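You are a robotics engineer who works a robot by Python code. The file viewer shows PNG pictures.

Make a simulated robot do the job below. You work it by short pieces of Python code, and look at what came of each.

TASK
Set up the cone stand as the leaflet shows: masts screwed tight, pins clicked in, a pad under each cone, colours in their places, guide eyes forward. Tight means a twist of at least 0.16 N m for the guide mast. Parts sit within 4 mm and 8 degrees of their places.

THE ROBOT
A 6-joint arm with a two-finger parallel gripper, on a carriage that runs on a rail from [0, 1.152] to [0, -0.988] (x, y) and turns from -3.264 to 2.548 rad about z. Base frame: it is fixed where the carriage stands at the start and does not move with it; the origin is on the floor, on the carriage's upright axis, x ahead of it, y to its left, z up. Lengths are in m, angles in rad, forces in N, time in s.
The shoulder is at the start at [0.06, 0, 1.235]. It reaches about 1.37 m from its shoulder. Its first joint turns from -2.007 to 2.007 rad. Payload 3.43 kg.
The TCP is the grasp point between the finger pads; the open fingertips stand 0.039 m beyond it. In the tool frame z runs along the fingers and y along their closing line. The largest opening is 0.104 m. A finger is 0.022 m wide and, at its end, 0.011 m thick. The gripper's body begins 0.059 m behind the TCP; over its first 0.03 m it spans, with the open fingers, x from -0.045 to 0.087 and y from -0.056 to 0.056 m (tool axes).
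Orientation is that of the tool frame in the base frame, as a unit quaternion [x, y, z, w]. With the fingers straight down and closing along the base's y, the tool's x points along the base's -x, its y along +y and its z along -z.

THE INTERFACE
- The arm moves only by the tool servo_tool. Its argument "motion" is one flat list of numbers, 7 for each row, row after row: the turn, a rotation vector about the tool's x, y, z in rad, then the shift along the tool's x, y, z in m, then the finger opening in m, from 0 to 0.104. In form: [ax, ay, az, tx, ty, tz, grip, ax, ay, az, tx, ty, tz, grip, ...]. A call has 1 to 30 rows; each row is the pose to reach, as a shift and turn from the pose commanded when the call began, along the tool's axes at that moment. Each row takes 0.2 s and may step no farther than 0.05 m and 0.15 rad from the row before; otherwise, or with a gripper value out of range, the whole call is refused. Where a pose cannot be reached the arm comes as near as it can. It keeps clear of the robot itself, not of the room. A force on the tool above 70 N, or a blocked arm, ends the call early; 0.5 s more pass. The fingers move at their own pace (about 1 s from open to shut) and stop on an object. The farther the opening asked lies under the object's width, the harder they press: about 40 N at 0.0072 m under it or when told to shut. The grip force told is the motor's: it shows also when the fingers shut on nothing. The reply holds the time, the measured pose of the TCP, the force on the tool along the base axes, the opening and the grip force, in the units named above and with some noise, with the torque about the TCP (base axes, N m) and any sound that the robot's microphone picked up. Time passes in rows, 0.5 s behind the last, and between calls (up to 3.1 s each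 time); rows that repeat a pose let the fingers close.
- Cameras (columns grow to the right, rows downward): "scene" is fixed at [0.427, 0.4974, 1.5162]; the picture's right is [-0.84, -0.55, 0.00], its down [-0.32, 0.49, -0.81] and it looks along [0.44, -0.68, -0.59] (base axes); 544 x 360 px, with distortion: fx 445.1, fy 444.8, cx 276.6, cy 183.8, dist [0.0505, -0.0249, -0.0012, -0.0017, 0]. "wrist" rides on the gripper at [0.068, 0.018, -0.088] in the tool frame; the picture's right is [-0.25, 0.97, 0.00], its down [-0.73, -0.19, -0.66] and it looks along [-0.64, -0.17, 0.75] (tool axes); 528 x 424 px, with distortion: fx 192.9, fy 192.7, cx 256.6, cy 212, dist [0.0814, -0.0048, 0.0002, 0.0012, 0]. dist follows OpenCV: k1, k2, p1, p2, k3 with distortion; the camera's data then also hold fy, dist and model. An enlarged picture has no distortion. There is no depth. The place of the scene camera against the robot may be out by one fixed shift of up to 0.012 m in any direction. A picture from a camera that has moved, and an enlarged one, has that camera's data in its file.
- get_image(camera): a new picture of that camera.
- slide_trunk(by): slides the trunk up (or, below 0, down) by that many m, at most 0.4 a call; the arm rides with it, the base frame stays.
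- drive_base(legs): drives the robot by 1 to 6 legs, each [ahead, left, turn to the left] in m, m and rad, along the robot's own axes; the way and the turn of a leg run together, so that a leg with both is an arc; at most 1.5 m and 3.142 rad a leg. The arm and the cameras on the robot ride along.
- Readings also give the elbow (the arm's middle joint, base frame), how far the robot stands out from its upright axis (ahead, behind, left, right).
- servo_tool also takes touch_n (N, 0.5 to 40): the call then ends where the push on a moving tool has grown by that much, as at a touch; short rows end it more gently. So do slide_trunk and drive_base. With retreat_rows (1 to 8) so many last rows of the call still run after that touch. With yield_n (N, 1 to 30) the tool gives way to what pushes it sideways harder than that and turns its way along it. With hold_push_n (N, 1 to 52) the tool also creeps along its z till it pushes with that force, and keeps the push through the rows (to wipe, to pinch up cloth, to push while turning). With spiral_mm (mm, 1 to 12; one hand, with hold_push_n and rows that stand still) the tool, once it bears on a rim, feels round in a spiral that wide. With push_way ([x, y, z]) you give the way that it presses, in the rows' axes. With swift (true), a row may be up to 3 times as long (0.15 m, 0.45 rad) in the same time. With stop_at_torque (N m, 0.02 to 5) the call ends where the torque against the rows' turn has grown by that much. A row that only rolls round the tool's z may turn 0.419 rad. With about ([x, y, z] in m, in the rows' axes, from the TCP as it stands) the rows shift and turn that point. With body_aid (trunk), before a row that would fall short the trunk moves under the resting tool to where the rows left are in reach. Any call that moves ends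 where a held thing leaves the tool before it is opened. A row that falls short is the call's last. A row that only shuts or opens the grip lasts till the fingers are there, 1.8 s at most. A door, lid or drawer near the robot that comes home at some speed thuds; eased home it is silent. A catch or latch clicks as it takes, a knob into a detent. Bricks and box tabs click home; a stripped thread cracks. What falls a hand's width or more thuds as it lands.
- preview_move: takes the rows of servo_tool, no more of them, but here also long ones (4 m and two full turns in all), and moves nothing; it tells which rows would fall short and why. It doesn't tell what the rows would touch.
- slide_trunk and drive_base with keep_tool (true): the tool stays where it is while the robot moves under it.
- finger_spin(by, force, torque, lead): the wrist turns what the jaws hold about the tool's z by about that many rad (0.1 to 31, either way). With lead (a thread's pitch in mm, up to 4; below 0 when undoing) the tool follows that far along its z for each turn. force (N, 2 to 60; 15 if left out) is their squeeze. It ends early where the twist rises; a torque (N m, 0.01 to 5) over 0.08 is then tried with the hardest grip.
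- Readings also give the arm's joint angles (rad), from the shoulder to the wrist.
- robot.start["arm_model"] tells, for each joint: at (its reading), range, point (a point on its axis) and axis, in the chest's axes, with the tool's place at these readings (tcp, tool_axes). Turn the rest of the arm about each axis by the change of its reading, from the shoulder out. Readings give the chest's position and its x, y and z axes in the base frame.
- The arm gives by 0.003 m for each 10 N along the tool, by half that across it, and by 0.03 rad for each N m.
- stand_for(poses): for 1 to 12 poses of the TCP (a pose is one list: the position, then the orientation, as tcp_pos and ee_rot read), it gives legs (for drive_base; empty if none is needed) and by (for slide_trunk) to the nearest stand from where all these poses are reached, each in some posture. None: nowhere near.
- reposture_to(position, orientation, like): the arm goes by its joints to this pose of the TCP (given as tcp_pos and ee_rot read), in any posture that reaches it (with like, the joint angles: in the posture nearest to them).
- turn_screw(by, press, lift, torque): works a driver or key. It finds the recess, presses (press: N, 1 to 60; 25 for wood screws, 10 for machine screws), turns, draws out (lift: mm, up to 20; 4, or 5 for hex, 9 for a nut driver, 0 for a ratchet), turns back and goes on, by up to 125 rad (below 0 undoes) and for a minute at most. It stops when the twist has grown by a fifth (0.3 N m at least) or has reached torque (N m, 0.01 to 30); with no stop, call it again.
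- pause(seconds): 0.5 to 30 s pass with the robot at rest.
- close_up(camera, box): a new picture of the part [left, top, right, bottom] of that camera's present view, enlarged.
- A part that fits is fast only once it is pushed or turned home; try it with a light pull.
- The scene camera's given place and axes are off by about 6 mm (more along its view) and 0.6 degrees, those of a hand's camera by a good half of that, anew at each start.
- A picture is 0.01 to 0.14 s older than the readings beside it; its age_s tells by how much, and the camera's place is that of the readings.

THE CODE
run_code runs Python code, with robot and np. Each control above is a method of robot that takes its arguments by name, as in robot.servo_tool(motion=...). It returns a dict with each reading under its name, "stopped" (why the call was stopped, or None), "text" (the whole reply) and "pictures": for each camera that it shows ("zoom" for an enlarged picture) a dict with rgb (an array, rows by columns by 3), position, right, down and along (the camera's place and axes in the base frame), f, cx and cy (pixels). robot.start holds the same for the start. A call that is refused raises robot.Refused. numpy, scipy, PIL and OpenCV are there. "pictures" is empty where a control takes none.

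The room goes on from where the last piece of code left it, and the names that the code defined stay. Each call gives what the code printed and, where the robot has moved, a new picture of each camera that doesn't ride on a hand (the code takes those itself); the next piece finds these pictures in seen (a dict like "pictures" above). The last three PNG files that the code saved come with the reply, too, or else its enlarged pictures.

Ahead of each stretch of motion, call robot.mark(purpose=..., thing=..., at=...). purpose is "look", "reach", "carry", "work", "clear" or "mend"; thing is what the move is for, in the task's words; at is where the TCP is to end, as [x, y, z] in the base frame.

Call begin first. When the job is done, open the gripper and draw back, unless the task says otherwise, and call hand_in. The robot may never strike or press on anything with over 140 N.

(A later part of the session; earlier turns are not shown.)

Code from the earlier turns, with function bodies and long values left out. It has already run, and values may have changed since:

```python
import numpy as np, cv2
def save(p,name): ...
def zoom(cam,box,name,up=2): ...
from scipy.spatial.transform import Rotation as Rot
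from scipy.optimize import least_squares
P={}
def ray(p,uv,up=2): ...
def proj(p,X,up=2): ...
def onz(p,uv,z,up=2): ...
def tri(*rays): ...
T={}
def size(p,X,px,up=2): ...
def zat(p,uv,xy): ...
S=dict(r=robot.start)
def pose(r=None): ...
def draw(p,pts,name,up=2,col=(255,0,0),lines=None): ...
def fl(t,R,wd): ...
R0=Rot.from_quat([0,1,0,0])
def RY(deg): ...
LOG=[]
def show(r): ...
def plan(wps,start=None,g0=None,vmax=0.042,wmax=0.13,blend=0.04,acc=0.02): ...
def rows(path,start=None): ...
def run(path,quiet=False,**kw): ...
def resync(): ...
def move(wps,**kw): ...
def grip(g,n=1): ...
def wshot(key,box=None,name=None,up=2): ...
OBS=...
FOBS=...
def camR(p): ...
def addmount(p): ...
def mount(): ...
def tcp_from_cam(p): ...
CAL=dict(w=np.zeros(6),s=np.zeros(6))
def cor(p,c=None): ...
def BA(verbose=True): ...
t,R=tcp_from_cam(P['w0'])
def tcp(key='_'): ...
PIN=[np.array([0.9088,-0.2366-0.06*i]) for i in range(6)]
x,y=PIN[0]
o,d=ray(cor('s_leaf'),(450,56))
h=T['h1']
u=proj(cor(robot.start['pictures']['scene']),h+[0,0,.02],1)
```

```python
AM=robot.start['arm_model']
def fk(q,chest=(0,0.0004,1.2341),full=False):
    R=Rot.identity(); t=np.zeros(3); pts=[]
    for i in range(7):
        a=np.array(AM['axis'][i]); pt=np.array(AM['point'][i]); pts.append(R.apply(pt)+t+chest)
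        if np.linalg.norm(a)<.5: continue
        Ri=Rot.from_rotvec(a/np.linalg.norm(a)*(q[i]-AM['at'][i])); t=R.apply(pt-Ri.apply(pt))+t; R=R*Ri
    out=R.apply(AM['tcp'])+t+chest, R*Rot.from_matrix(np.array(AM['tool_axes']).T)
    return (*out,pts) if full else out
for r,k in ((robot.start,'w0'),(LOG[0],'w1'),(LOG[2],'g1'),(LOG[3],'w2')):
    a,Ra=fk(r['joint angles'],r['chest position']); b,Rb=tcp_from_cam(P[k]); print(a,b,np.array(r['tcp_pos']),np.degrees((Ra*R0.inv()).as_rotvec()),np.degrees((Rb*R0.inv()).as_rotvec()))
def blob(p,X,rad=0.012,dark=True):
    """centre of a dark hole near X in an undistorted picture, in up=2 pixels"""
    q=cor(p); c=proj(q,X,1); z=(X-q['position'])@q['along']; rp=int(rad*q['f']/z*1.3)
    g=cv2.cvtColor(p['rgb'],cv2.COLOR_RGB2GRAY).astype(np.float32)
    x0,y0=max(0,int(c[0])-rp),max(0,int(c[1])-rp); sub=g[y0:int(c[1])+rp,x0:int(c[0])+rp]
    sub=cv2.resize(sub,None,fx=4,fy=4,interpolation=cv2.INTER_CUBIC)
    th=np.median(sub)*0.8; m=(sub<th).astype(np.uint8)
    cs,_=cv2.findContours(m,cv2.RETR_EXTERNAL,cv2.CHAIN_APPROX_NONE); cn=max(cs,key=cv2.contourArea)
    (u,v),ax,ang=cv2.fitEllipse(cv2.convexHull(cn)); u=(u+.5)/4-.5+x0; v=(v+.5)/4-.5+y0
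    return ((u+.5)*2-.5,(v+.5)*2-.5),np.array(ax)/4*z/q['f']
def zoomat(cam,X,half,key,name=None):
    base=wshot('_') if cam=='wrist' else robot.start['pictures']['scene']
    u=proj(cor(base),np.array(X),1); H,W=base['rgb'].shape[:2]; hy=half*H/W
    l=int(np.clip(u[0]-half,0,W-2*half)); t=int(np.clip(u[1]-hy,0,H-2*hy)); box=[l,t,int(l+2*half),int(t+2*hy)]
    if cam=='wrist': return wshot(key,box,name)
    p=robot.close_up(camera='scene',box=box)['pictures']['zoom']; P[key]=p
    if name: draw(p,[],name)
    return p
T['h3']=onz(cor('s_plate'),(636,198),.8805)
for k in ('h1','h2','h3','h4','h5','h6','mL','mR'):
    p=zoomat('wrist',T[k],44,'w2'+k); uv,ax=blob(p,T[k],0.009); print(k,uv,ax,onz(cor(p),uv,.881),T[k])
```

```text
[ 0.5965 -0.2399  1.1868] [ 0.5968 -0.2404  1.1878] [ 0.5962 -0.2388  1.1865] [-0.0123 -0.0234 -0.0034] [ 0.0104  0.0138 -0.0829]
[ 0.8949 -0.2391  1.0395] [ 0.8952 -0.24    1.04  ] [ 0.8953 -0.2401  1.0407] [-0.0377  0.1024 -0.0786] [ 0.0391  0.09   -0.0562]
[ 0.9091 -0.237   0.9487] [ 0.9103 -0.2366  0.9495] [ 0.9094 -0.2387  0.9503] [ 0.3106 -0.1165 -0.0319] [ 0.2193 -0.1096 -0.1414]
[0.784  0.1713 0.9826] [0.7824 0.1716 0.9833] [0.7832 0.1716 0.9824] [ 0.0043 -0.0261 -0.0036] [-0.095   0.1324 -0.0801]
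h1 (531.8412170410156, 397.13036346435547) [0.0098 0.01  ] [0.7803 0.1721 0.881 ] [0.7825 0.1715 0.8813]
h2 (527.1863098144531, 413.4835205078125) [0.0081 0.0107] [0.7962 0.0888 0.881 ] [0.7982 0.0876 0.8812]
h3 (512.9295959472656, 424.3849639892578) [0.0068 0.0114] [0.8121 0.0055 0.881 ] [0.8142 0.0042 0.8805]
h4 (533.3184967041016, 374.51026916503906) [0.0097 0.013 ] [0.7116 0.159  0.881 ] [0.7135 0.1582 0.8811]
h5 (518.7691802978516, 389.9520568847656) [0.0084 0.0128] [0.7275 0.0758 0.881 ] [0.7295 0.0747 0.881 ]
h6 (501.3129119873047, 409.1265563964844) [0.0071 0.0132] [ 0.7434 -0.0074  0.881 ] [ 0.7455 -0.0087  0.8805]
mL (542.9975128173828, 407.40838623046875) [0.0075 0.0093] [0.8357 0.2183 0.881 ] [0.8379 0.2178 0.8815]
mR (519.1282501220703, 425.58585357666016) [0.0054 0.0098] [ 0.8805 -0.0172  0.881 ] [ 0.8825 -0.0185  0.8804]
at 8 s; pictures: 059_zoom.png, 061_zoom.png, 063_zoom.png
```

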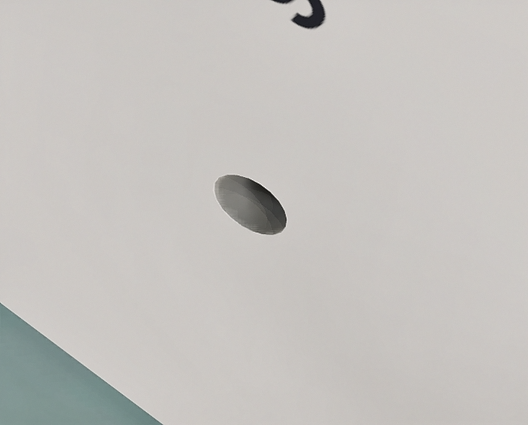

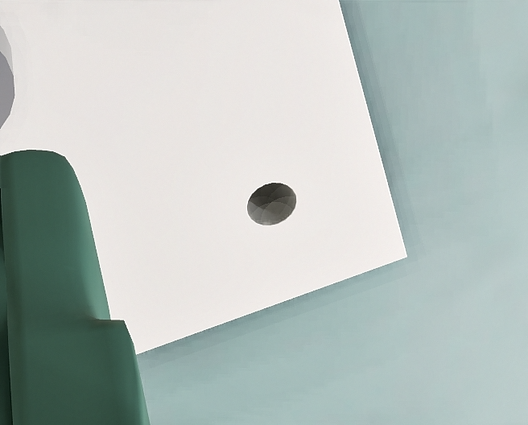

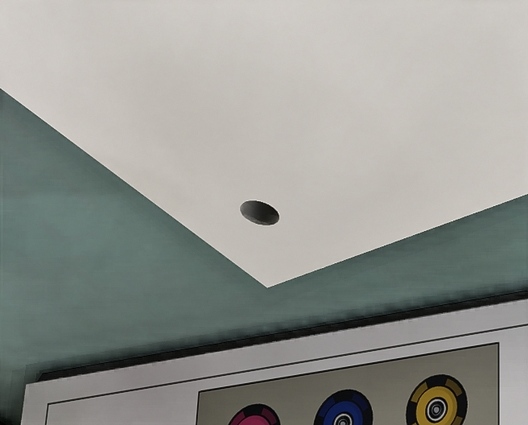

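```python
STOPS={}
def stop_of(r): 
    k=r['t']
    if k not in STOPS: STOPS[k]=dict(r=r,fk=fk(r['joint angles'],r['chest position']),d=np.zeros(6))
    return k
allr=[robot.start]+LOG
for k,p in P.items():
    if p.get('cam')=='wrist':
        p['stop']=[stop_of(r) for r in allr if np.allclose(r['tcp_pos'],p['tcp'][0])][0]
def wshot(key,box=None,name=None,up=2):
    p=robot.get_image(camera='wrist')['pictures']['wrist'] if box is None else robot.close_up(camera='wrist',box=[int(b) for b in box])['pictures']['zoom']
    p['tcp']=pose(); p['cam']='wrist'; p['width']=S['r']['width']; p['stop']=stop_of(S['r']); P[key]=p
    if name: draw(p,[],name,up)
    return p
MR0=mount()[1]; MT0=np.array([0.068,0.018,-0.088]); CAL['w']=np.zeros(6)
def stoppose(k,d=None):
    s=STOPS[k]; d=s['d'] if d is None else d; return s['fk'][0]+d[3:],Rot.from_rotvec(d[:3])*s['fk'][1]
def now(): return stoppose(stop_of(S['r']))
def cor(p,c=None,d=None):
    if isinstance(p,str): p=P[p]
    q=dict(p)
    if p.get('cam')=='wrist':
        c=CAL['w'] if c is None else c; t,R=stoppose(p['stop'],d)
        q['position']=t+R.apply(MT0+c[3:]); M2=(R*MR0*Rot.from_rotvec(c[:3])).as_matrix()
    else:
        c=CAL['s'] if c is None else c; M=Rot.from_matrix(camR(p)).as_matrix(); M2=M@Rot.from_rotvec(c[:3]).as_matrix(); q['position']=p['position']+M@c[3:6]
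    q['right'],q['down'],q['along']=M2.T; return q
LEVEL=[['h1','h2','h3','h4','h5','h6','mL','mR','cornerBL','cornerBR','cornerFR'],['padA','padB','padC','padD','padE'],['black','orange','green','blue','yellow','purple','red'],['pin%d'%i for i in range(1,7)]]
def BA(verbose=True):
    names=sorted({o[0] for o in OBS}); names=[n for n in names if sum(o[0]==n for o in OBS)>=2]
    obs=[o for o in OBS if o[0] in names]; idx={n:i for i,n in enumerate(names)}
    X0=[tri(*[ray(cor(o[1]),o[2]) for o in obs if o[0]==n])[0] for n in names]
    keys={o[1] for o in obs}|{f[0] for f in FOBS}
    st=sorted({P[k]['stop'] for k in keys if 'stop' in P[k]}); n0=15+6*len(st)
    def res(x):
        D={k:x[15+6*i:21+6*i] for i,k in enumerate(st)}
        C={k:(cor(k,x[:6],D[P[k]['stop']]) if 'stop' in P[k] else cor(k,x[6:12])) for k in keys}; X=x[n0:].reshape(-1,3); out=[]
        for n,k,uv in obs:
            Xi=X[idx[n]]; p=C[k]; z=(Xi-p['position'])@p['along']; pm=2*p['f']/z
            sig=np.hypot(1.2,0.00015*pm); out+=list((proj(p,Xi)-uv)/sig)
        for k,uv,sx,sy in FOBS:
            t,R=stoppose(P[k]['stop'],D[P[k]['stop']]); w=P[k]['width']; Xi=t+R.apply([sx*x[12],sy*w/2,x[13]-x[14]*(.104-w)]); p=C[k]; pm=2*p['f']/((Xi-p['position'])@p['along'])
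            out+=list((proj(p,Xi)-uv)/np.hypot(1.5,0.0004*pm))
        out+=list(x[:3]/.006)+list(x[3:6]/.002)+list(x[6:9]/.01)+list(x[9:12]/.01)+[(x[12]-.011)/.0005,(x[13]-.039)/.0005]
        for k in st: out+=list(D[k][:3]/.001)+list(D[k][3:]/.0005)
        for g in LEVEL:
            z=X[[idx[n] for n in g if n in idx],2]; out+=list((z-z.mean())/.0002)
        return np.array(out)
    x0=np.r_[CAL['w'],CAL['s'],CAL['f'],np.ravel([STOPS[k]['d'] for k in st]),np.ravel(X0)]
    s=least_squares(res,x0,loss='soft_l1',x_scale=0.001,max_nfev=25); x=s.x
    CAL['w'],CAL['s'],CAL['f']=x[:6],x[6:12],x[12:15]
    for i,k in enumerate(st): STOPS[k]['d']=x[15+6*i:21+6*i]; print(' stop',k,np.degrees(STOPS[k]['d'][:3]),STOPS[k]['d'][3:]*1e3)
    for n,Xi in zip(names,x[n0:].reshape(-1,3)): T[n]=Xi
    r=res(x); sd=np.sqrt(np.diag(np.linalg.inv(s.jac.T@s.jac)))
    print('wrist',np.degrees(x[:3]),x[3:6]*1e3,'sd',np.degrees(sd[:3]),sd[3:6]*1e3); print('scene',np.degrees(x[6:9]),x[9:12]*1e3,'finger',x[12:15],'rms',r.std())
    for i,o in enumerate(obs+FOBS):
        if np.hypot(*r[2*i:2*i+2])>2.5: print('  off',o,r[2*i:2*i+2])
    if verbose:
        for n in names: print(n,T[n])
HOLES=('h1','h2','h3','h4','h5','h6','mL','mR')
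# precise hole centres in the first views
OBS=[o for o in OBS if not (o[0] in HOLES and o[1]=='s_plate')]
for k,uv in dict(h1=(415,547),h2=(535,358),h3=(636,198),h4=(611,618),h5=(717,418),h6=(807,249),mL=(189,570),mR=(530,97)).items():
    uv2,ax=blob(P['s_plate'],onz(cor('s_plate'),uv,.881),0.009); OBS.append((k,'s_plate',uv2))
for k,uv in dict(h1=(531.8,397.1),h2=(527.2,413.5),h3=(512.9,424.4),h4=(533.3,374.5),h5=(518.8,390),h6=(501.3,409.1),mL=(543,407.4),mR=(519.1,425.6)).items(): OBS.append((k,'w2'+k,uv))
OBS+=[('cornerBL','w2a',(945,750)),('cornerBR','w2mR',(536,575)),('rackN','g1',(568,290)),('rackF','g1',(605,483)),('leafR','g1',(1023,479))]
FOBS+=[('g1',(364,559),1,-1),('g1',(461,533),1,1),('w2a',(393,680),1,-1),('w2a',(491,655),1,1)]
BA()
```

```text
stop 0.0 [-0.0254 -0.0307  0.0045] [0.0741 0.2772 0.223 ]
 stop 2.8 [-0.0018  0.006   0.0162] [ 0.1909 -0.0955 -0.1665]
 stop 4.8 [ 0.0127 -0.0089 -0.0079] [-0.0401 -0.1242  0.5416]
 stop 8.5 [ 0.0123  0.0352 -0.0142] [-0.2505 -0.0302 -0.6357]
wrist [ 0.0338 -0.1028  0.0435] [-0.0669  0.6539  1.4374] sd [0.1012 0.0822 0.0815] [0.3822 0.2609 0.7303]
scene [ 0.2967 -0.0747  0.3081] [-5.1654  6.2362  8.2062] finger [0.0105 0.0389 0.1848] rms 0.5697229151431151
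  off ('pin5', 's_cone', (634, 119)) [ 0.2842 -3.0371]
  off ('pin6', 's_cone', (704, 63)) [-0.3497 -2.5315]
  off ('w1a', (492, 700), -1, -1) [0.6953 3.0511]
barhole [ 0.7867 -0.2663  0.8733]
black [ 0.9838 -0.2367  0.9335]
blue [ 0.9829 -0.5062  0.9335]
col1 [ 0.9085 -0.2364  0.8853]
col2 [ 0.9088 -0.2971  0.885 ]
col3 [ 0.9095 -0.3583  0.884 ]
cornerBL [0.8554 0.2412 0.8795]
cornerBR [ 0.9081 -0.034   0.8794]
cornerFR [ 0.7114 -0.0714  0.8794]
eye1 [ 0.7705 -0.2915  0.8709]
eye5 [ 0.7702 -0.4429  0.8709]
green [ 0.983  -0.4165  0.9335]
h1 [0.7822 0.1711 0.8795]
h2 [0.7982 0.0875 0.8794]
h3 [0.8141 0.004  0.8794]
h4 [0.7133 0.158  0.8794]
h5 [0.7293 0.0745 0.8794]
h6 [ 0.7453 -0.009   0.8794]
leafR [ 0.9479 -0.1527  0.8612]
mL [0.8377 0.2174 0.8795]
mR [ 0.8827 -0.0187  0.8794]
orange [ 0.9841 -0.3269  0.9335]
padA [ 0.6989 -0.2344  0.8732]
padB [ 0.8399 -0.2966  0.8732]
padC [ 0.8436 -0.419   0.8732]
padD [ 0.8436 -0.4839  0.8732]
padE [ 0.8434 -0.5492  0.8732]
padT [ 0.7118 -0.1358  0.8675]
pin1 [ 0.9094 -0.2368  0.9672]
pin2 [ 0.909  -0.297   0.9671]
pin3 [ 0.909  -0.3565  0.9672]
pin4 [ 0.9086 -0.4165  0.9671]
pin5 [ 0.9086 -0.4766  0.9672]
pin6 [ 0.9082 -0.5354  0.9671]
pink [ 0.8476 -0.1278  0.9273]
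purple [ 1.0632 -0.4469  0.9335]
rackF [ 0.9228 -0.2166  0.8773]
rackN [ 0.8954 -0.2165  0.877 ]
red [ 1.0629 -0.5362  0.9335]
yellow [ 1.0635 -0.3569  0.9335]
at 8 s; pictures: none, as the robot has not moved
```

```python
X,e=tri(ray(cor('w2a'),(469,572)),ray(cor('s2'),(533,266))); t,R=now(); print(X,e,'in tool',R.inv().apply(X-t),'tcp',t,'cmd',S['cmd'][0])
print('stub end',zat(cor('s2'),(546,355),X[:2]),'collar bottom',zat(cor('s2'),(539,308),X[:2]), 'stub d',size(cor('s2'),X,64),'collar',size(cor('s2'),X,133))
print(onz(cor('s2'),(568,453),.8794),T['h1'])
```

```text
[0.783  0.1714 0.9193] [0.3, 0.3] in tool [0.0008 0.0001 0.0626] tcp [0.7838 0.1713 0.9819] cmd [0.7825 0.1715 0.982 ]
stub end [0.7832 0.1716 0.9007] collar bottom [0.7832 0.1716 0.9107] stub d 0.00863370048523472 collar 0.017941908820878403
[0.7822 0.1712 0.8794] [0.7822 0.1711 0.8795]
at 8 s; pictures: none, as the robot has not moved
```

```python
c=S['cmd'][0]+np.r_[T['h1'][:2]-X[:2],0]
robot.mark(purpose='work',thing='pin',at=[c[0],c[1],0.9506])
r=move([([c[0],c[1],0.968],R0,0),([c[0],c[1],0.944],R0,0)],touch_n=12,vmax=0.01,blend=0.002)
print(now()[0])
zoomat('scene',T['h1']+[0,0,.01],45,'_s','c.png')
```

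```text
t 10.8 tcp [0.7817 0.1695 0.951 ] rot [ 0.11 -0.23  0.11] F [0.0, 0.4, 0.3] T [0.0, -0.02, -0.03] w 0.0102 39.6 stop: stopped in row 4: the force on the tool changed by as much as was asked; the commanded pose now lies on the row's line, as far along as the tool got
   | joints allow a turn about the tool's z of: [2.793, -3.142]
   | heard: snap
   | stopped in row 4: the force on the tool changed by as much as was asked; the commanded pose now lies on the row's line, as far along as the tool got
   meas-cmd mm [-0.   0.1  0.1]
[0.781  0.1708 0.9507]
at 11 s; pictures: scene, c.png
```

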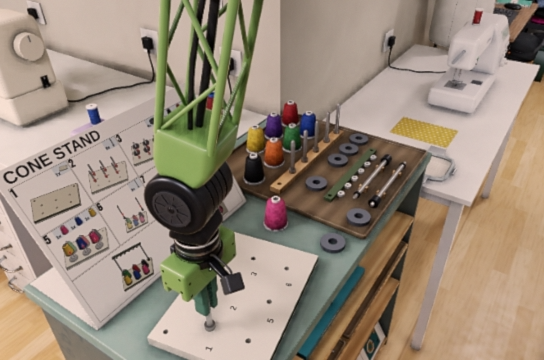

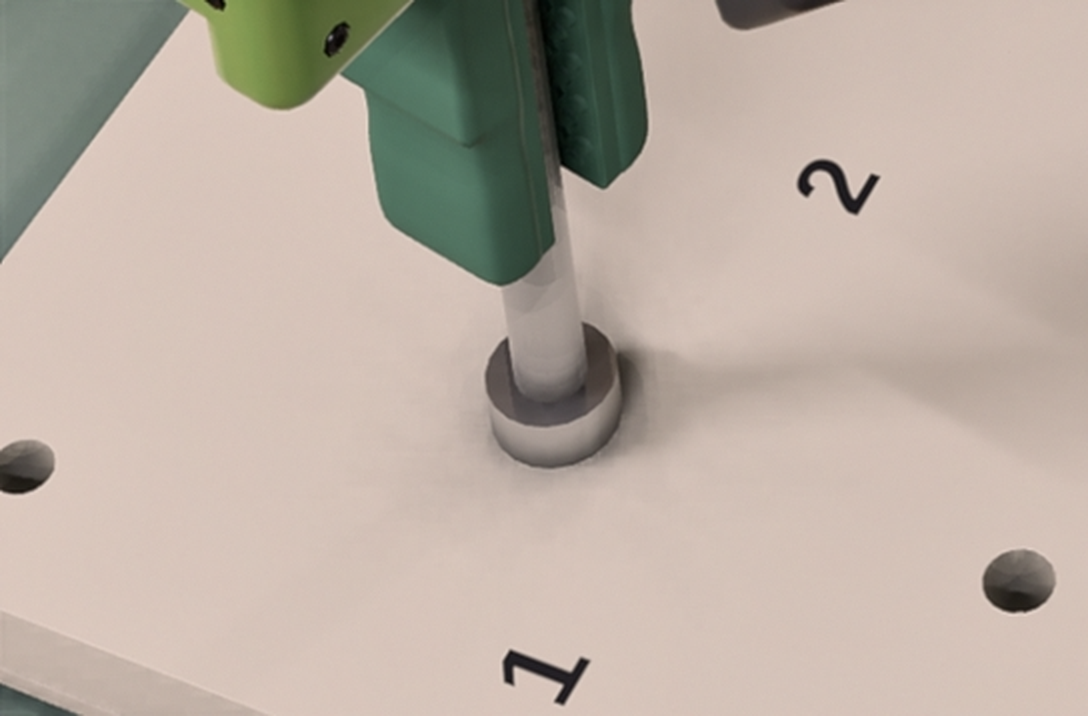

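```python
def resync():
    t,R=fk(S['r']['joint angles'],S['r']['chest position']); F=R.inv().apply(S['r']['contact_force'])
    S['cmd']=(t-R.apply(F*np.array([.00015,.00015,.0003])),S['cmd'][1])
def show(r):
    t,R=fk(r['joint angles'],r['chest position'])
    print('t',r['t'],'fk',t,'rot',np.round(np.degrees((R*R0.inv()).as_rotvec()),2),'F',r['contact_force'],'T',r['wrist_torque'],'w',r['width'],r['finger_force'],'stop:',(r['stopped'] or '')[:70])
    known=('t:','tcp_pos','ee_rot','contact_force','wrist_torque','width','finger_force','joint angles','elbow','trunk travel','robot x','stands out','chest','joints allow')
    for l in r['text'].split('\n'):
        if not l.startswith(known) and l!=r['stopped']: print('   |',l)
def run(path,quiet=False,**kw):
    r=robot.servo_tool(motion=rows(path),**kw); S['r']=r; LOG.append(r); S['grip']=path[-1][2]
    S['cmd']=(path[-1][0],path[-1][1])
    if r['stopped'] or 'hold_push_n' in kw or 'yield_n' in kw: resync()
    if not quiet: show(r); print('   fk-cmd mm',np.round((now()[0]-S['cmd'][0])*1000,1))
    return r
S['cmd']=(np.array([c[0],c[1],0.9507]),R0)
r=run([(S['cmd'][0]+[0,0,0.0015],R0,0)]*2)
```

```text
t 11.3 fk [0.7811 0.1708 0.9508] rot [ 0.06 -0.13 -0.  ] F [0.2, 0.1, -2.0] T [0.0, -0.02, -0.02] w 0.0102 40.0 stop: 
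   fk-cmd mm [-0.6 -0.4 -1.4]
at 11 s; pictures: scene
```

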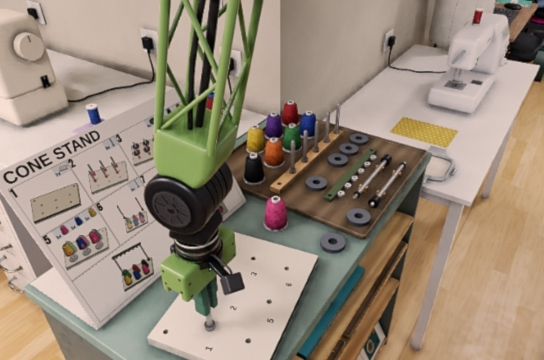

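```python
print('pin1 seated at',onz(cor('_s'),(553,375),.8794+.0085),T['h1'])
def fetch_pin(i,hk):
    x,y=PIN[i]; c=S['cmd'][0]
    robot.mark(purpose='clear',thing='pin',at=[c[0],c[1],1.02])
    run([(c-[0,0,0.0015],R0,0.026)],quiet=True)
    robot.mark(purpose='reach',thing='pin',at=[x,y,0.95])
    move([([c[0],c[1],1.035],R0,0.03),([x,y,1.035],R0,0.03),([x,y,0.95],R0,0.024)],blend=0.035)
    r=grip(0.0)
    assert 0.008<r['width']<0.012
    t,R=now(); S['off']=R.inv().apply(np.r_[x,y,0.8675]-t); S['off'][1]=0; print('foot in tool',S['off'])
    h=T[hk]
    robot.mark(purpose='carry',thing='pin',at=[h[0],h[1],0.951])
    hx=h[0]+S['off'][0]
    move([([x,y,1.07 if i>2 else 1.05],R0,0),([hx,h[1],1.07 if i>2 else 1.05],R0,0),([hx,h[1],0.974],R0,0)],blend=0.04)
    t,R=now(); foot=t+R.apply(S['off']); print('foot',foot,'hole',h)
    p=wshot('hov',[205,60,325,200]); q=zoomat('scene',h+[0,0,.02],45,'hovs')
    circ=lambda C,r:[C+[r*np.cos(a),r*np.sin(a),0] for a in np.linspace(0,2*np.pi,30)]
    L=[circ(foot+[0,0,.0185],.009),circ(h,.005)]
    draw(cor(p),[],'a.png',lines=L); draw(cor(q),[],'b.png',lines=L)
fetch_pin(1,'h4')
```

```text
pin1 seated at [0.7817 0.1712 0.8879] [0.7822 0.1711 0.8795]
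t 15.9 fk [ 0.9111 -0.2986  0.9513] rot [-0.23 -0.01  0.11] F [0.2, -0.2, -0.6] T [-0.05, -0.02, -0.02] w 0.0237 0.0 stop: 
   fk-cmd mm [ 2.3 -2.   1.3]
t 16.9 fk [ 0.9105 -0.2982  0.9501] rot [0.35 0.09 0.2 ] F [1.8, 3.6, 0.2] T [0.25, -0.04, 0.01] w 0.0099 39.9 stop: 
   | mean force: [0.09, 2.02, -0.09]
   fk-cmd mm [ 1.7 -1.6  0.1]
foot in tool [0.0015 0.     0.0826]
t 21.0 fk [0.7162 0.1566 0.9746] rot [-0.03  0.02  0.17] F [0.1, -0.9, 0.2] T [0.0, -0.01, 0.01] w 0.0099 40.5 stop: 
   fk-cmd mm [ 1.3 -1.4  0.6]
foot [0.7146 0.1566 0.892 ] hole [0.7133 0.158  0.8794]
at 21 s; pictures: scene, a.png, b.png
```

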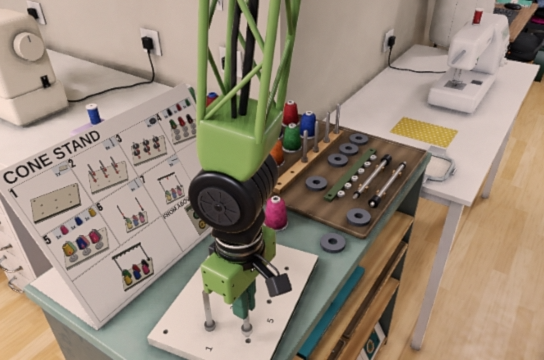

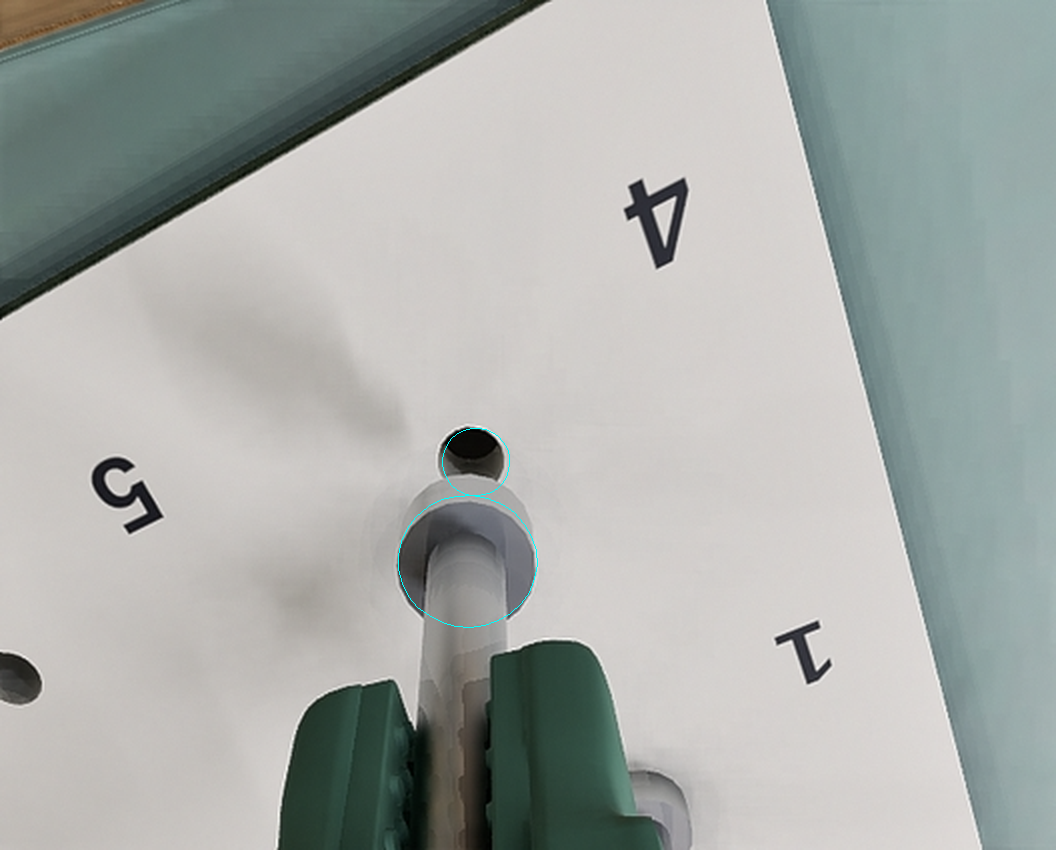

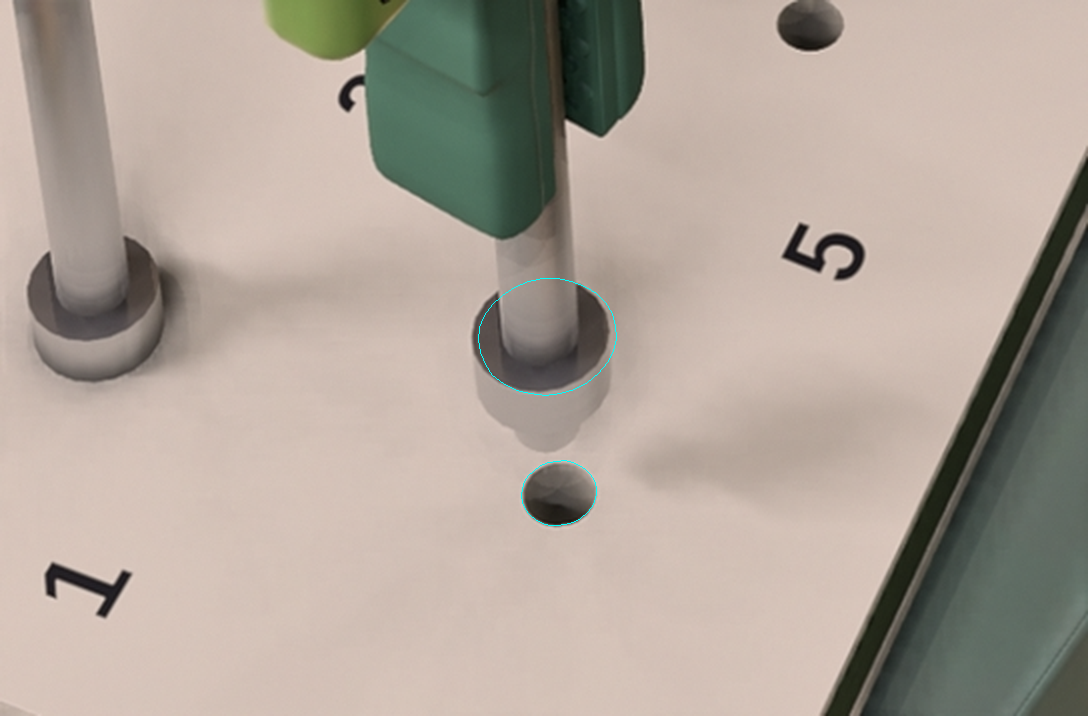

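```python
def press_pin(hk,foot):
    c=S['cmd'][0]+np.r_[T[hk][:2]-foot[:2],0]; print('corr',(c-S['cmd'][0])*1e3)
    zs=S['cmd'][0][2]-(foot[2]-0.8694)
    robot.mark(purpose='work',thing='pin',at=[c[0],c[1],zs])
    r=move([([c[0],c[1],zs+0.014],R0,0),([c[0],c[1],zs-0.008],R0,0)],touch_n=12,vmax=0.01,blend=0.002)
    print('seat expected',zs)
    if 'snap' in r['text'] or 'click' in r['text']:
        S['cmd']=(np.array([c[0],c[1],now()[0][2]]),R0); z0=now()[0][2]
        r=run([(S['cmd'][0]+[0,0,0.002],R0,0)]*2); print('rose mm',(now()[0][2]-z0)*1e3)
        return r['contact_force'][2]<-1.2
    return False
X,e=tri(ray(cor('hov'),(467,565)),ray(cor('hovs'),(541,336))); print(X,e)
ok=press_pin('h4',X-[0,0,.0185]); print(ok)
zoomat('scene',T['h4']+[0,0,.01],45,'_s','c.png')
```

```text
[0.7157 0.1563 0.9091] [0.3, 0.3]
corr [-2.3402  1.705   0.    ]
t 22.9 fk [0.7126 0.1576 0.9509] rot [-0.31 -0.47  0.15] F [1.7, -2.3, 0.9] T [-0.15, -0.1, 0.02] w 0.0099 40.1 stop: stopped in row 4: the force on the tool changed by as much as was aske
   | heard: snap
   fk-cmd mm [ 0.3 -0.3  0.3]
seat expected 0.9527513894106684
t 23.6 fk [0.7126 0.157  0.9509] rot [-0.11 -0.29  0.1 ] F [4.2, -1.5, -4.3] T [-0.12, -0.27, 0.04] w 0.0099 39.9 stop: 
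   fk-cmd mm [ 0.  -2.7 -2. ]
rose mm -0.007269326909642437
True
at 24 s; pictures: scene, c.png
```

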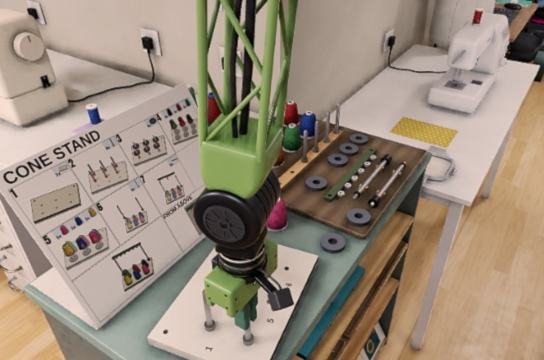

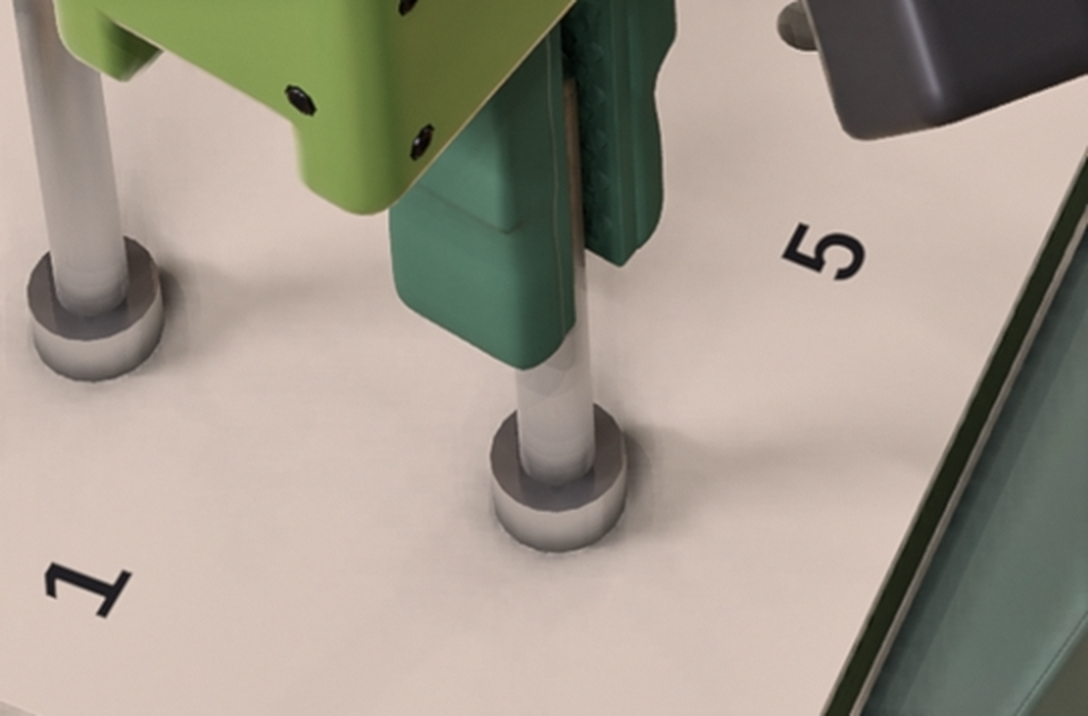

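```python
def fetch_pin(i,hk):
    x,y=PIN[i]; c=S['cmd'][0]
    robot.mark(purpose='clear',thing='pin',at=[c[0],c[1],1.02])
    run([(c-[0,0,0.002],R0,0.026)])
    S['cmd']=(now()[0],R0); c=S['cmd'][0]
    robot.mark(purpose='reach',thing='pin',at=[x,y,0.95])
    move([([c[0],c[1],1.035],R0,0.03),([x,y,1.035],R0,0.03),([x,y,0.95],R0,0.024)],blend=0.035,acc=0.012)
    r=grip(0.0)
    assert 0.008<r['width']<0.012
    t,R=now(); S['off']=R.inv().apply(np.r_[x,y,0.8685]-t); S['off'][1]=0; print('foot in tool',S['off'])
    h=T[hk]
    robot.mark(purpose='carry',thing='pin',at=[h[0],h[1],0.951])
    hx=h[0]+S['off'][0]; zc=1.075 if i>1 else 1.05
    move([([x,y,zc],R0,0),([hx,h[1],zc],R0,0),([hx,h[1],0.974],R0,0)],blend=0.035,acc=0.012)
    t,R=now(); foot=t+R.apply(S['off']); print('foot',foot,'hole',h); S['foot']=foot
    p=wshot('hov',[205,60,325,200]); q=zoomat('scene',h+[0,0,.02],45,'hovs')
    L=[circ(foot+[0,0,.0185],.009),circ(h,.005)]
    draw(cor(p),[],'a.png',lines=L); draw(cor(q),[],'b.png',lines=L)
circ=lambda C,r:[np.array(C)+[r*np.cos(a),r*np.sin(a),0] for a in np.linspace(0,2*np.pi,30)]
fetch_pin(2,'h2')
```

```text
t 24.4 fk [0.7123 0.1603 0.9507] rot [-0.11 -0.06  0.16] F [-0.1, -0.7, 0.4] T [0.0, -0.04, -0.01] w 0.0264 0.1 stop: 
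   fk-cmd mm [-0.2  0.6 -0.2]
t 29.1 fk [ 0.9101 -0.3578  0.9515] rot [-0.16  0.04  0.12] F [-0.1, 0.2, 0.2] T [-0.01, 0.0, -0.04] w 0.0242 0.2 stop: 
   fk-cmd mm [ 1.3 -1.2  1.5]
t 29.9 fk [ 0.9103 -0.3575  0.9515] rot [-0.1   0.01  0.14] F [-0.2, 0.0, -0.6] T [0.0, -0.02, 0.01] w 0.01 39.5 stop: 
   | mean force: [-0.08, 0.17, -0.19]
   fk-cmd mm [ 1.5 -0.9  1.5]
foot in tool [0.0014 0.     0.083 ]
t 34.1 fk [0.7984 0.0866 0.9759] rot [-0.14  0.01  0.21] F [-0.4, 0.8, 0.1] T [-0.03, -0.01, -0.02] w 0.01 40.1 stop: 
   fk-cmd mm [-1.2 -0.9  1.9]
foot [0.797  0.0864 0.8929] hole [0.7982 0.0875 0.8794]
at 34 s; pictures: scene, a.png, b.png
```

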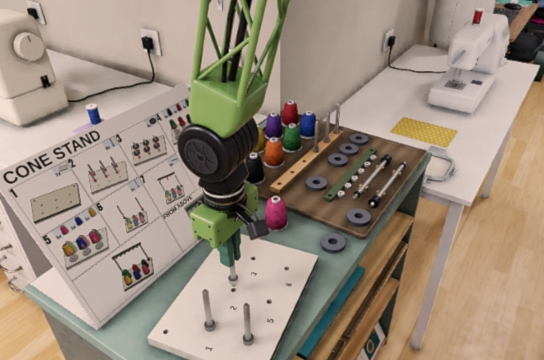

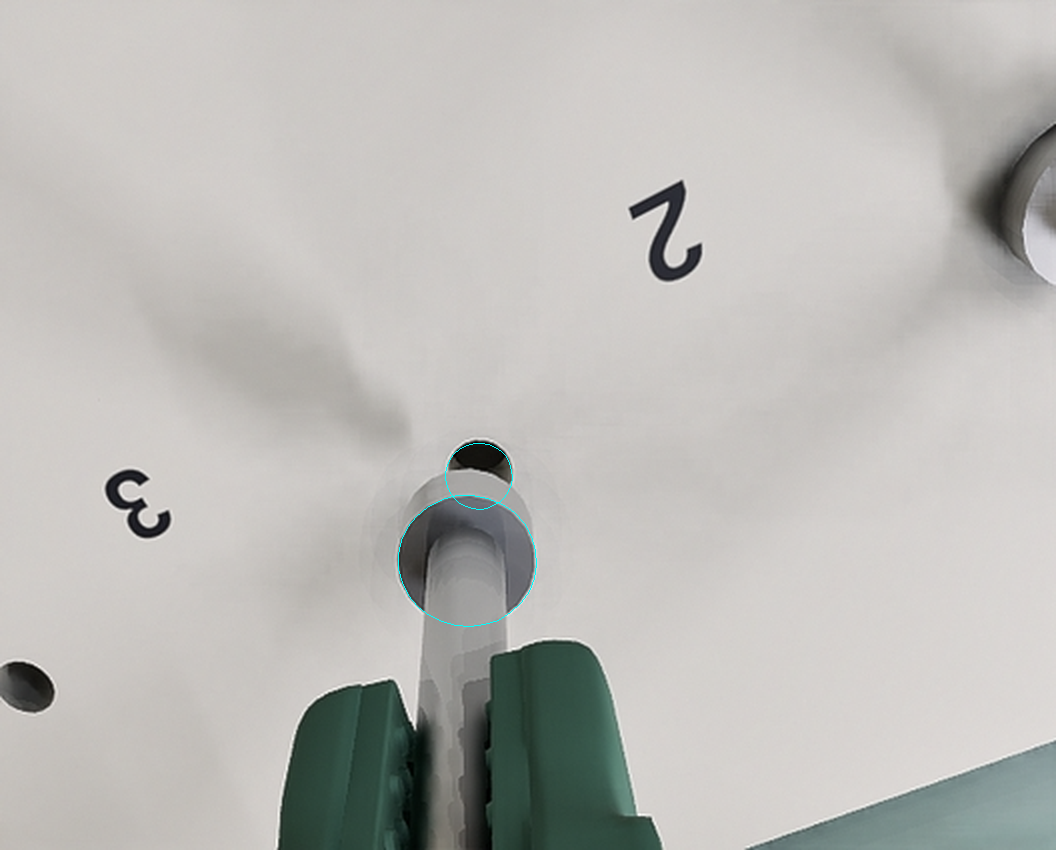

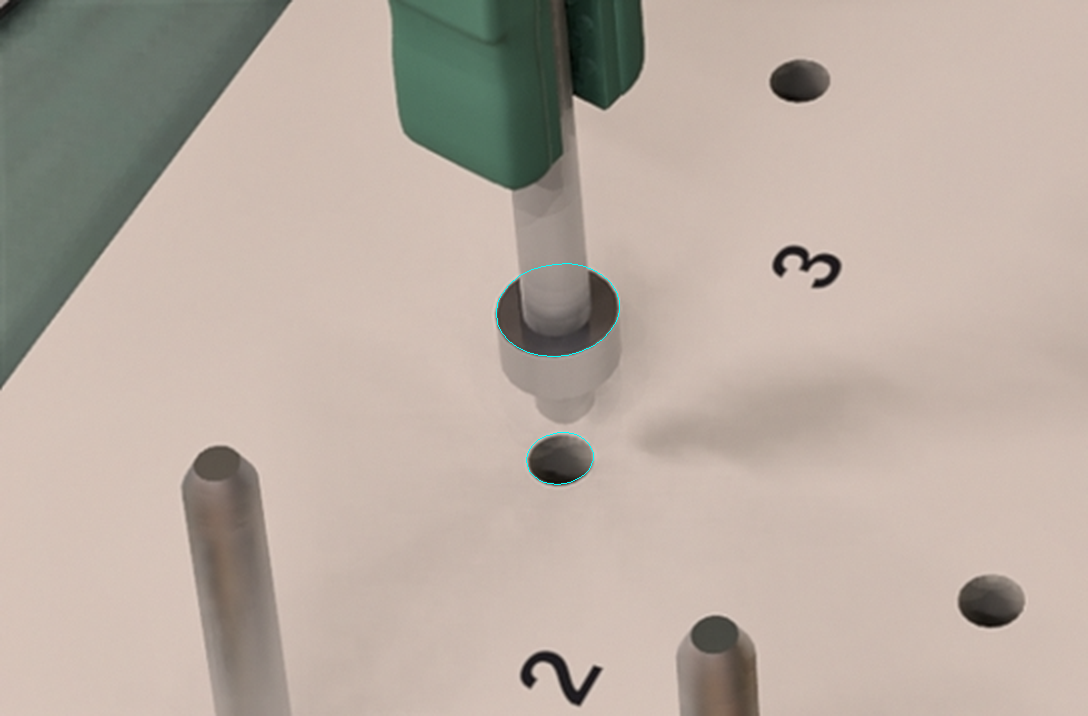

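```python
def press_pin(hk,foot,gain=(0.6,0.8)):
    c=S['cmd'][0]+np.r_[(T[hk][:2]-foot[:2])*gain,0]; print('corr',(c-S['cmd'][0])*1e3)
    zs=S['cmd'][0][2]-(foot[2]-0.8694)
    robot.mark(purpose='work',thing='pin',at=[c[0],c[1],zs])
    r=move([([c[0],c[1],zs+0.014],R0,0),([c[0],c[1],zs-0.008],R0,0)],touch_n=12,vmax=0.01,blend=0.002)
    if 'snap' in r['text'] or 'click' in r['text']:
        S['cmd']=(np.array([c[0],c[1],now()[0][2]]),R0); z0=now()[0][2]
        r=run([(S['cmd'][0]+[0,0,0.002],R0,0)]*2); print('rose mm',(now()[0][2]-z0)*1e3)
        return r['contact_force'][2]<-1.2 and now()[0][2]-z0<0.001
    return False
S['cmd']=(S['cmd'][0],Rot.from_euler('z',0.12,degrees=True)*R0)
ok=press_pin('h2',S['foot']); print(ok)
if ok: fetch_pin(3,'h5')
```

```text
corr [0.7354 0.9112 0.    ]
t 36.0 fk [0.7996 0.0865 0.9537] rot [0.12 0.1  0.07] F [-1.9, 1.6, 1.7] T [0.15, 0.1, -0.04] w 0.01 40.0 stop: stopped in row 4: the force on the tool changed by as much as was aske
   | heard: snap
   fk-cmd mm [-0.3  0.2  0.5]
t 36.5 fk [0.7995 0.0865 0.9538] rot [0.16 0.11 0.02] F [-0.9, 1.9, -1.0] T [0.18, 0.12, 0.02] w 0.01 39.6 stop: 
   fk-cmd mm [-0.9 -1.9 -1.9]
rose mm 0.10042405690313672
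False
at 37 s; pictures: scene
```

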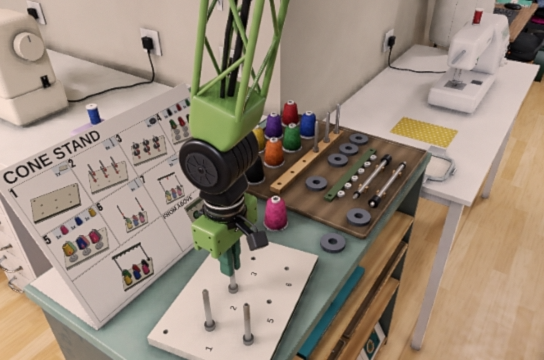

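```python
q=zoomat('scene',T['h2']+[0,0,.01],45,'_s'); draw(cor(q),[],'a.png',lines=[circ(T[k]+[0,0,.0085],.009) for k in ('h1','h2','h4')])
print(S['r']['text'])
```

```text
t: 36.5
tcp_pos: [0.7985, 0.0869, 0.954]
ee_rot: [-0.001, 1.0, 0.001, -0.001]
contact_force: [-0.9, 1.9, -1.0]
wrist_torque: [0.18, 0.12, 0.02]
width: 0.01
finger_force: 39.6
joint angles: [-0.115, 0.942, 0.0, 1.948, 0.012, 0.253, 0.103]
elbow: [0.6417, 0.0652, 1.6001]
joints allow a turn about the tool's z of: [2.793, -3.142]
trunk travel left (down, up): [-0.85, 0.14]
robot x, y, heading: [0.0017, -0.0007, -0.005]
stands out: [0.858, 0.247, 1.382, 1.218]
chest position: [0.0, 0.0005, 1.234]
chest axes: [[1.0, 0.0, 0.0], [0.0, 1.0, -0.0001], [0.0, 0.0001, 1.0]]
at 37 s; pictures: a.png
```

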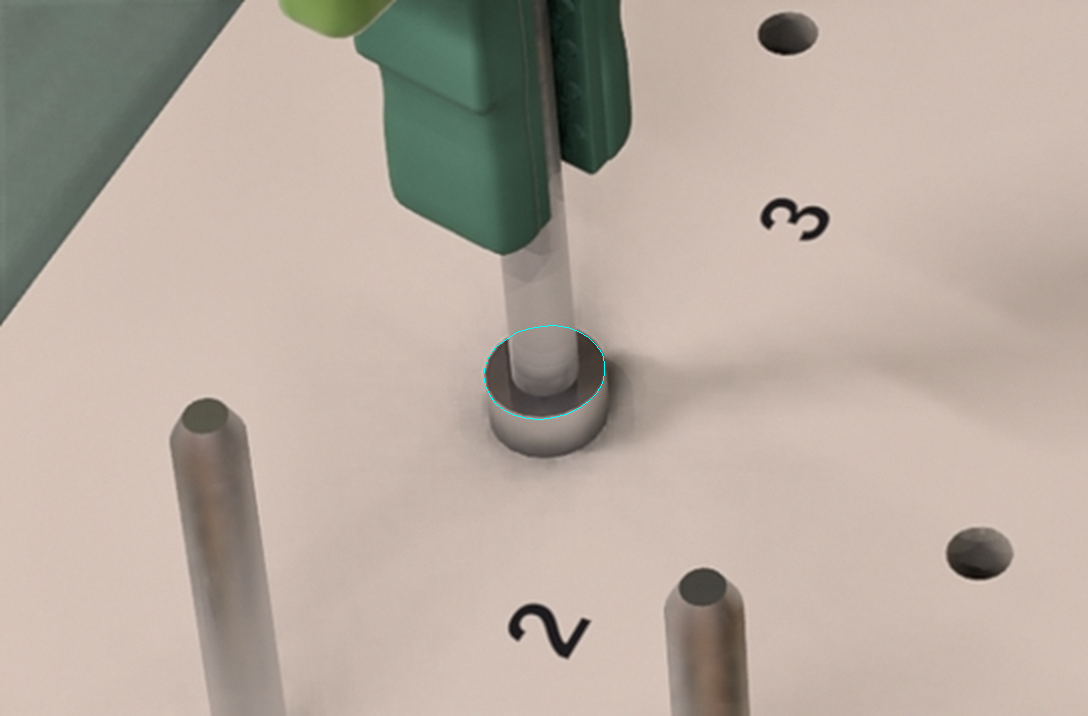

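```python
z0=now()[0][2]; r=run([(S['cmd'][0]+[0,0,0.0015],R0,0)]*2)
assert r['contact_force'][2]<-2 and now()[0][2]-z0<0.001
def press_pin(hk,foot,gain=(0.6,0.8)):
    c=S['cmd'][0]+np.r_[(T[hk][:2]-foot[:2])*gain,0]; print('corr',(c-S['cmd'][0])*1e3)
    zs=S['cmd'][0][2]-(foot[2]-0.8694)
    robot.mark(purpose='work',thing='pin',at=[c[0],c[1],zs])
    r=move([([c[0],c[1],zs+0.014],R0,0),([c[0],c[1],zs-0.008],R0,0)],touch_n=12,vmax=0.01,blend=0.002)
    if 'snap' in r['text'] or 'click' in r['text']:
        S['cmd']=(np.array([c[0],c[1],now()[0][2]]),R0); z0=now()[0][2]
        r=run([(S['cmd'][0]+[0,0,0.003],R0,0)]*2); print('rose mm',(now()[0][2]-z0)*1e3)
        return r['contact_force'][2]<-1.5 and now()[0][2]-z0<0.001
    return False
fetch_pin(3,'h5')
```

```text
t 37.0 fk [0.8007 0.0878 0.9544] rot [0.04 0.27 0.23] F [-2.6, 1.7, -6.7] T [0.1, 0.14, 0.01] w 0.01 39.3 stop: 
   fk-cmd mm [ 0.4 -0.7 -2.9]
t 37.8 fk [0.8006 0.0868 0.9543] rot [-0.13 -0.04  0.21] F [-0.2, 0.4, 0.6] T [-0.01, 0.0, 0.0] w 0.0262 0.0 stop: 
   fk-cmd mm [ 0.2 -1.6 -1. ]
t 41.4 fk [ 0.8995 -0.3771  1.0357] rot [-0.11  0.02  0.25] F [-0.1, 0.2, 0.3] T [0.0, 0.02, -0.01] w 0.0303 0.1 stop: 
   | out of reach, approached as far as the arm can: row 15 (row 15: the arm would meet the robot's body; short by 0.006 m and 0.0 rad)
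   fk-cmd mm [-9.3 39.5 85.7]
t 42.2 fk [ 0.8975 -0.3781  1.035 ] rot [-0.06  0.12  0.02] F [0.2, 0.0, 0.2] T [-0.06, -0.02, 0.03] w 0.0 35.6 stop: 
   | mean force: [-0.18, -0.22, 0.1]
   fk-cmd mm [-11.3  38.5  85. ]
Traceback (most recent call last):
  File "code25", line 14, in <module>
    fetch_pin(3,'h5')
    ~~~~~~~~~^^^^^^^^
  File "code22", line 10, in fetch_pin
    assert 0.008<r['width']<0.012
           ^^^^^^^^^^^^^^^^^^^^^^
AssertionError
at 42 s; pictures: scene
```

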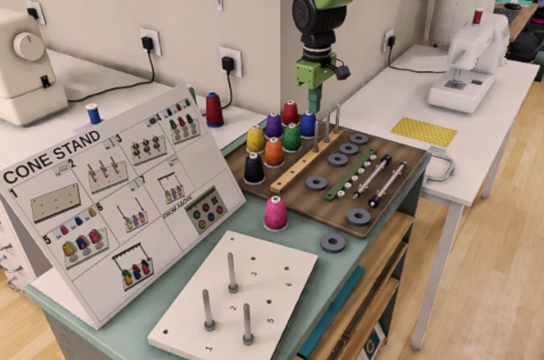

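```python
print(LOG[-2]['text'])
S['cmd']=(now()[0],R0); S['grip']=0.0
def prev(wps):
    r=robot.preview_move(motion=rows([(np.array(p,float),R,0.03) for p,R in wps])); return r
for p in ([0.9088,-0.4166,1.035],[0.9088,-0.4166,0.95],[0.9088,-0.4766,0.95],[0.9088,-0.5366,1.035],[0.9088,-0.5366,0.95],[1.063,-0.536,0.91],[1.063,-0.536,1.05],[0.843,-0.549,0.9],[0.983,-0.506,0.91]):
    r=prev([(p,R0)]); print(p,r['text'])
print(r.keys())
```

```text
t: 41.4
tcp_pos: [0.8994, -0.379, 1.0367]
ee_rot: [-0.001, 1.0, -0.001, -0.001]
contact_force: [-0.1, 0.2, 0.3]
wrist_torque: [0.0, 0.02, -0.01]
width: 0.0303
finger_force: 0.1
joint angles: [0.422, 0.977, 0.0, 1.494, -0.003, 0.67, -0.424]
elbow: [0.6054, -0.2448, 1.5837]
out of reach, approached as far as the arm can: row 15 (row 15: the arm would meet the robot's body; short by 0.006 m and 0.0 rad)
joints allow a turn about the tool's z of: [3.316, -2.443]
trunk travel left (down, up): [-0.85, 0.14]
robot x, y, heading: [0.0017, -0.0007, -0.005]
stands out: [0.972, 0.247, 1.382, 1.218]
chest position: [0.0002, 0.0002, 1.2341]
chest axes: [[1.0, 0.0, -0.0001], [0.0, 1.0, 0.0002], [0.0001, -0.0002, 1.0]]
[0.9088, -0.4166, 1.035] would fall short: row 1 (row 1: the arm would meet the robot's body; short by 0.041 m and 0.0 rad; no clear posture reaches the last pose from here; it does with the tool turned by [-0.262, 0.0, 0.0] rad about the base axes; with body_aid the robot looks for a place from which the rows are in reach)
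[0.9088, -0.4166, 0.95] would fall short: row 1 (row 1: the arm would meet the robot's body; short by 0.093 m and 0.0 rad; no clear posture reaches the last pose from here; it does with the tool turned by [-0.262, 0.0, 0.0] rad about the base axes; with body_aid the robot looks for a place from which the rows are in reach)
[0.9088, -0.4766, 0.95] would fall short: row 1 (row 1: the arm would meet the robot's body; short by 0.131 m and 0.0 rad; no clear posture reaches the last pose from here; it does with the tool turned by [-0.524, 0.0, 0.0] rad about the base axes; with body_aid the robot looks for a place from which the rows are in reach)
[0.9088, -0.5366, 1.035] would fall short: row 1 (row 1: the arm would meet the robot's body; short by 0.159 m and 0.0 rad; no clear posture reaches the last pose from here; with body_aid the robot looks for a place from which the rows are in reach)
[0.9088, -0.5366, 0.95] would fall short: row 1 (row 1: the arm would meet the robot's body; short by 0.18 m and 0.0 rad; no clear posture reaches the last pose from here; with body_aid the robot looks for a place from which the rows are in reach)
[1.063, -0.536, 0.91] would fall short: row 1 (row 1: the arm would meet the robot's body; short by 0.26 m and 0.0 rad; no clear posture reaches the last pose from here; with body_aid the robot looks for a place from which the rows are in reach)
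[1.063, -0.536, 1.05] would fall short: row 1 (row 1: the arm would meet the robot's body; short by 0.228 m and 0.0 rad; no clear posture reaches the last pose from here; with body_aid the robot looks for a place from which the rows are in reach)
[0.843, -0.549, 0.9] would fall short: row 1 (row 1: the arm would meet the robot's body; short by 0.224 m and 0.0 rad; no clear posture reaches the last pose from here; with body_aid the robot looks for a place from which the rows are in reach)
[0.983, -0.506, 0.91] would fall short: row 1 (row 1: the arm would meet the robot's body; short by 0.197 m and 0.0 rad; no clear posture reaches the last pose from here; it does with the tool turned by [-0.524, 0.0, 0.0] rad about the base axes; with body_aid the robot looks for a place from which the rows are in reach)
dict_keys(['stopped', 'text', 'would fall short', 'pictures'])
at 42 s; pictures: scene
```

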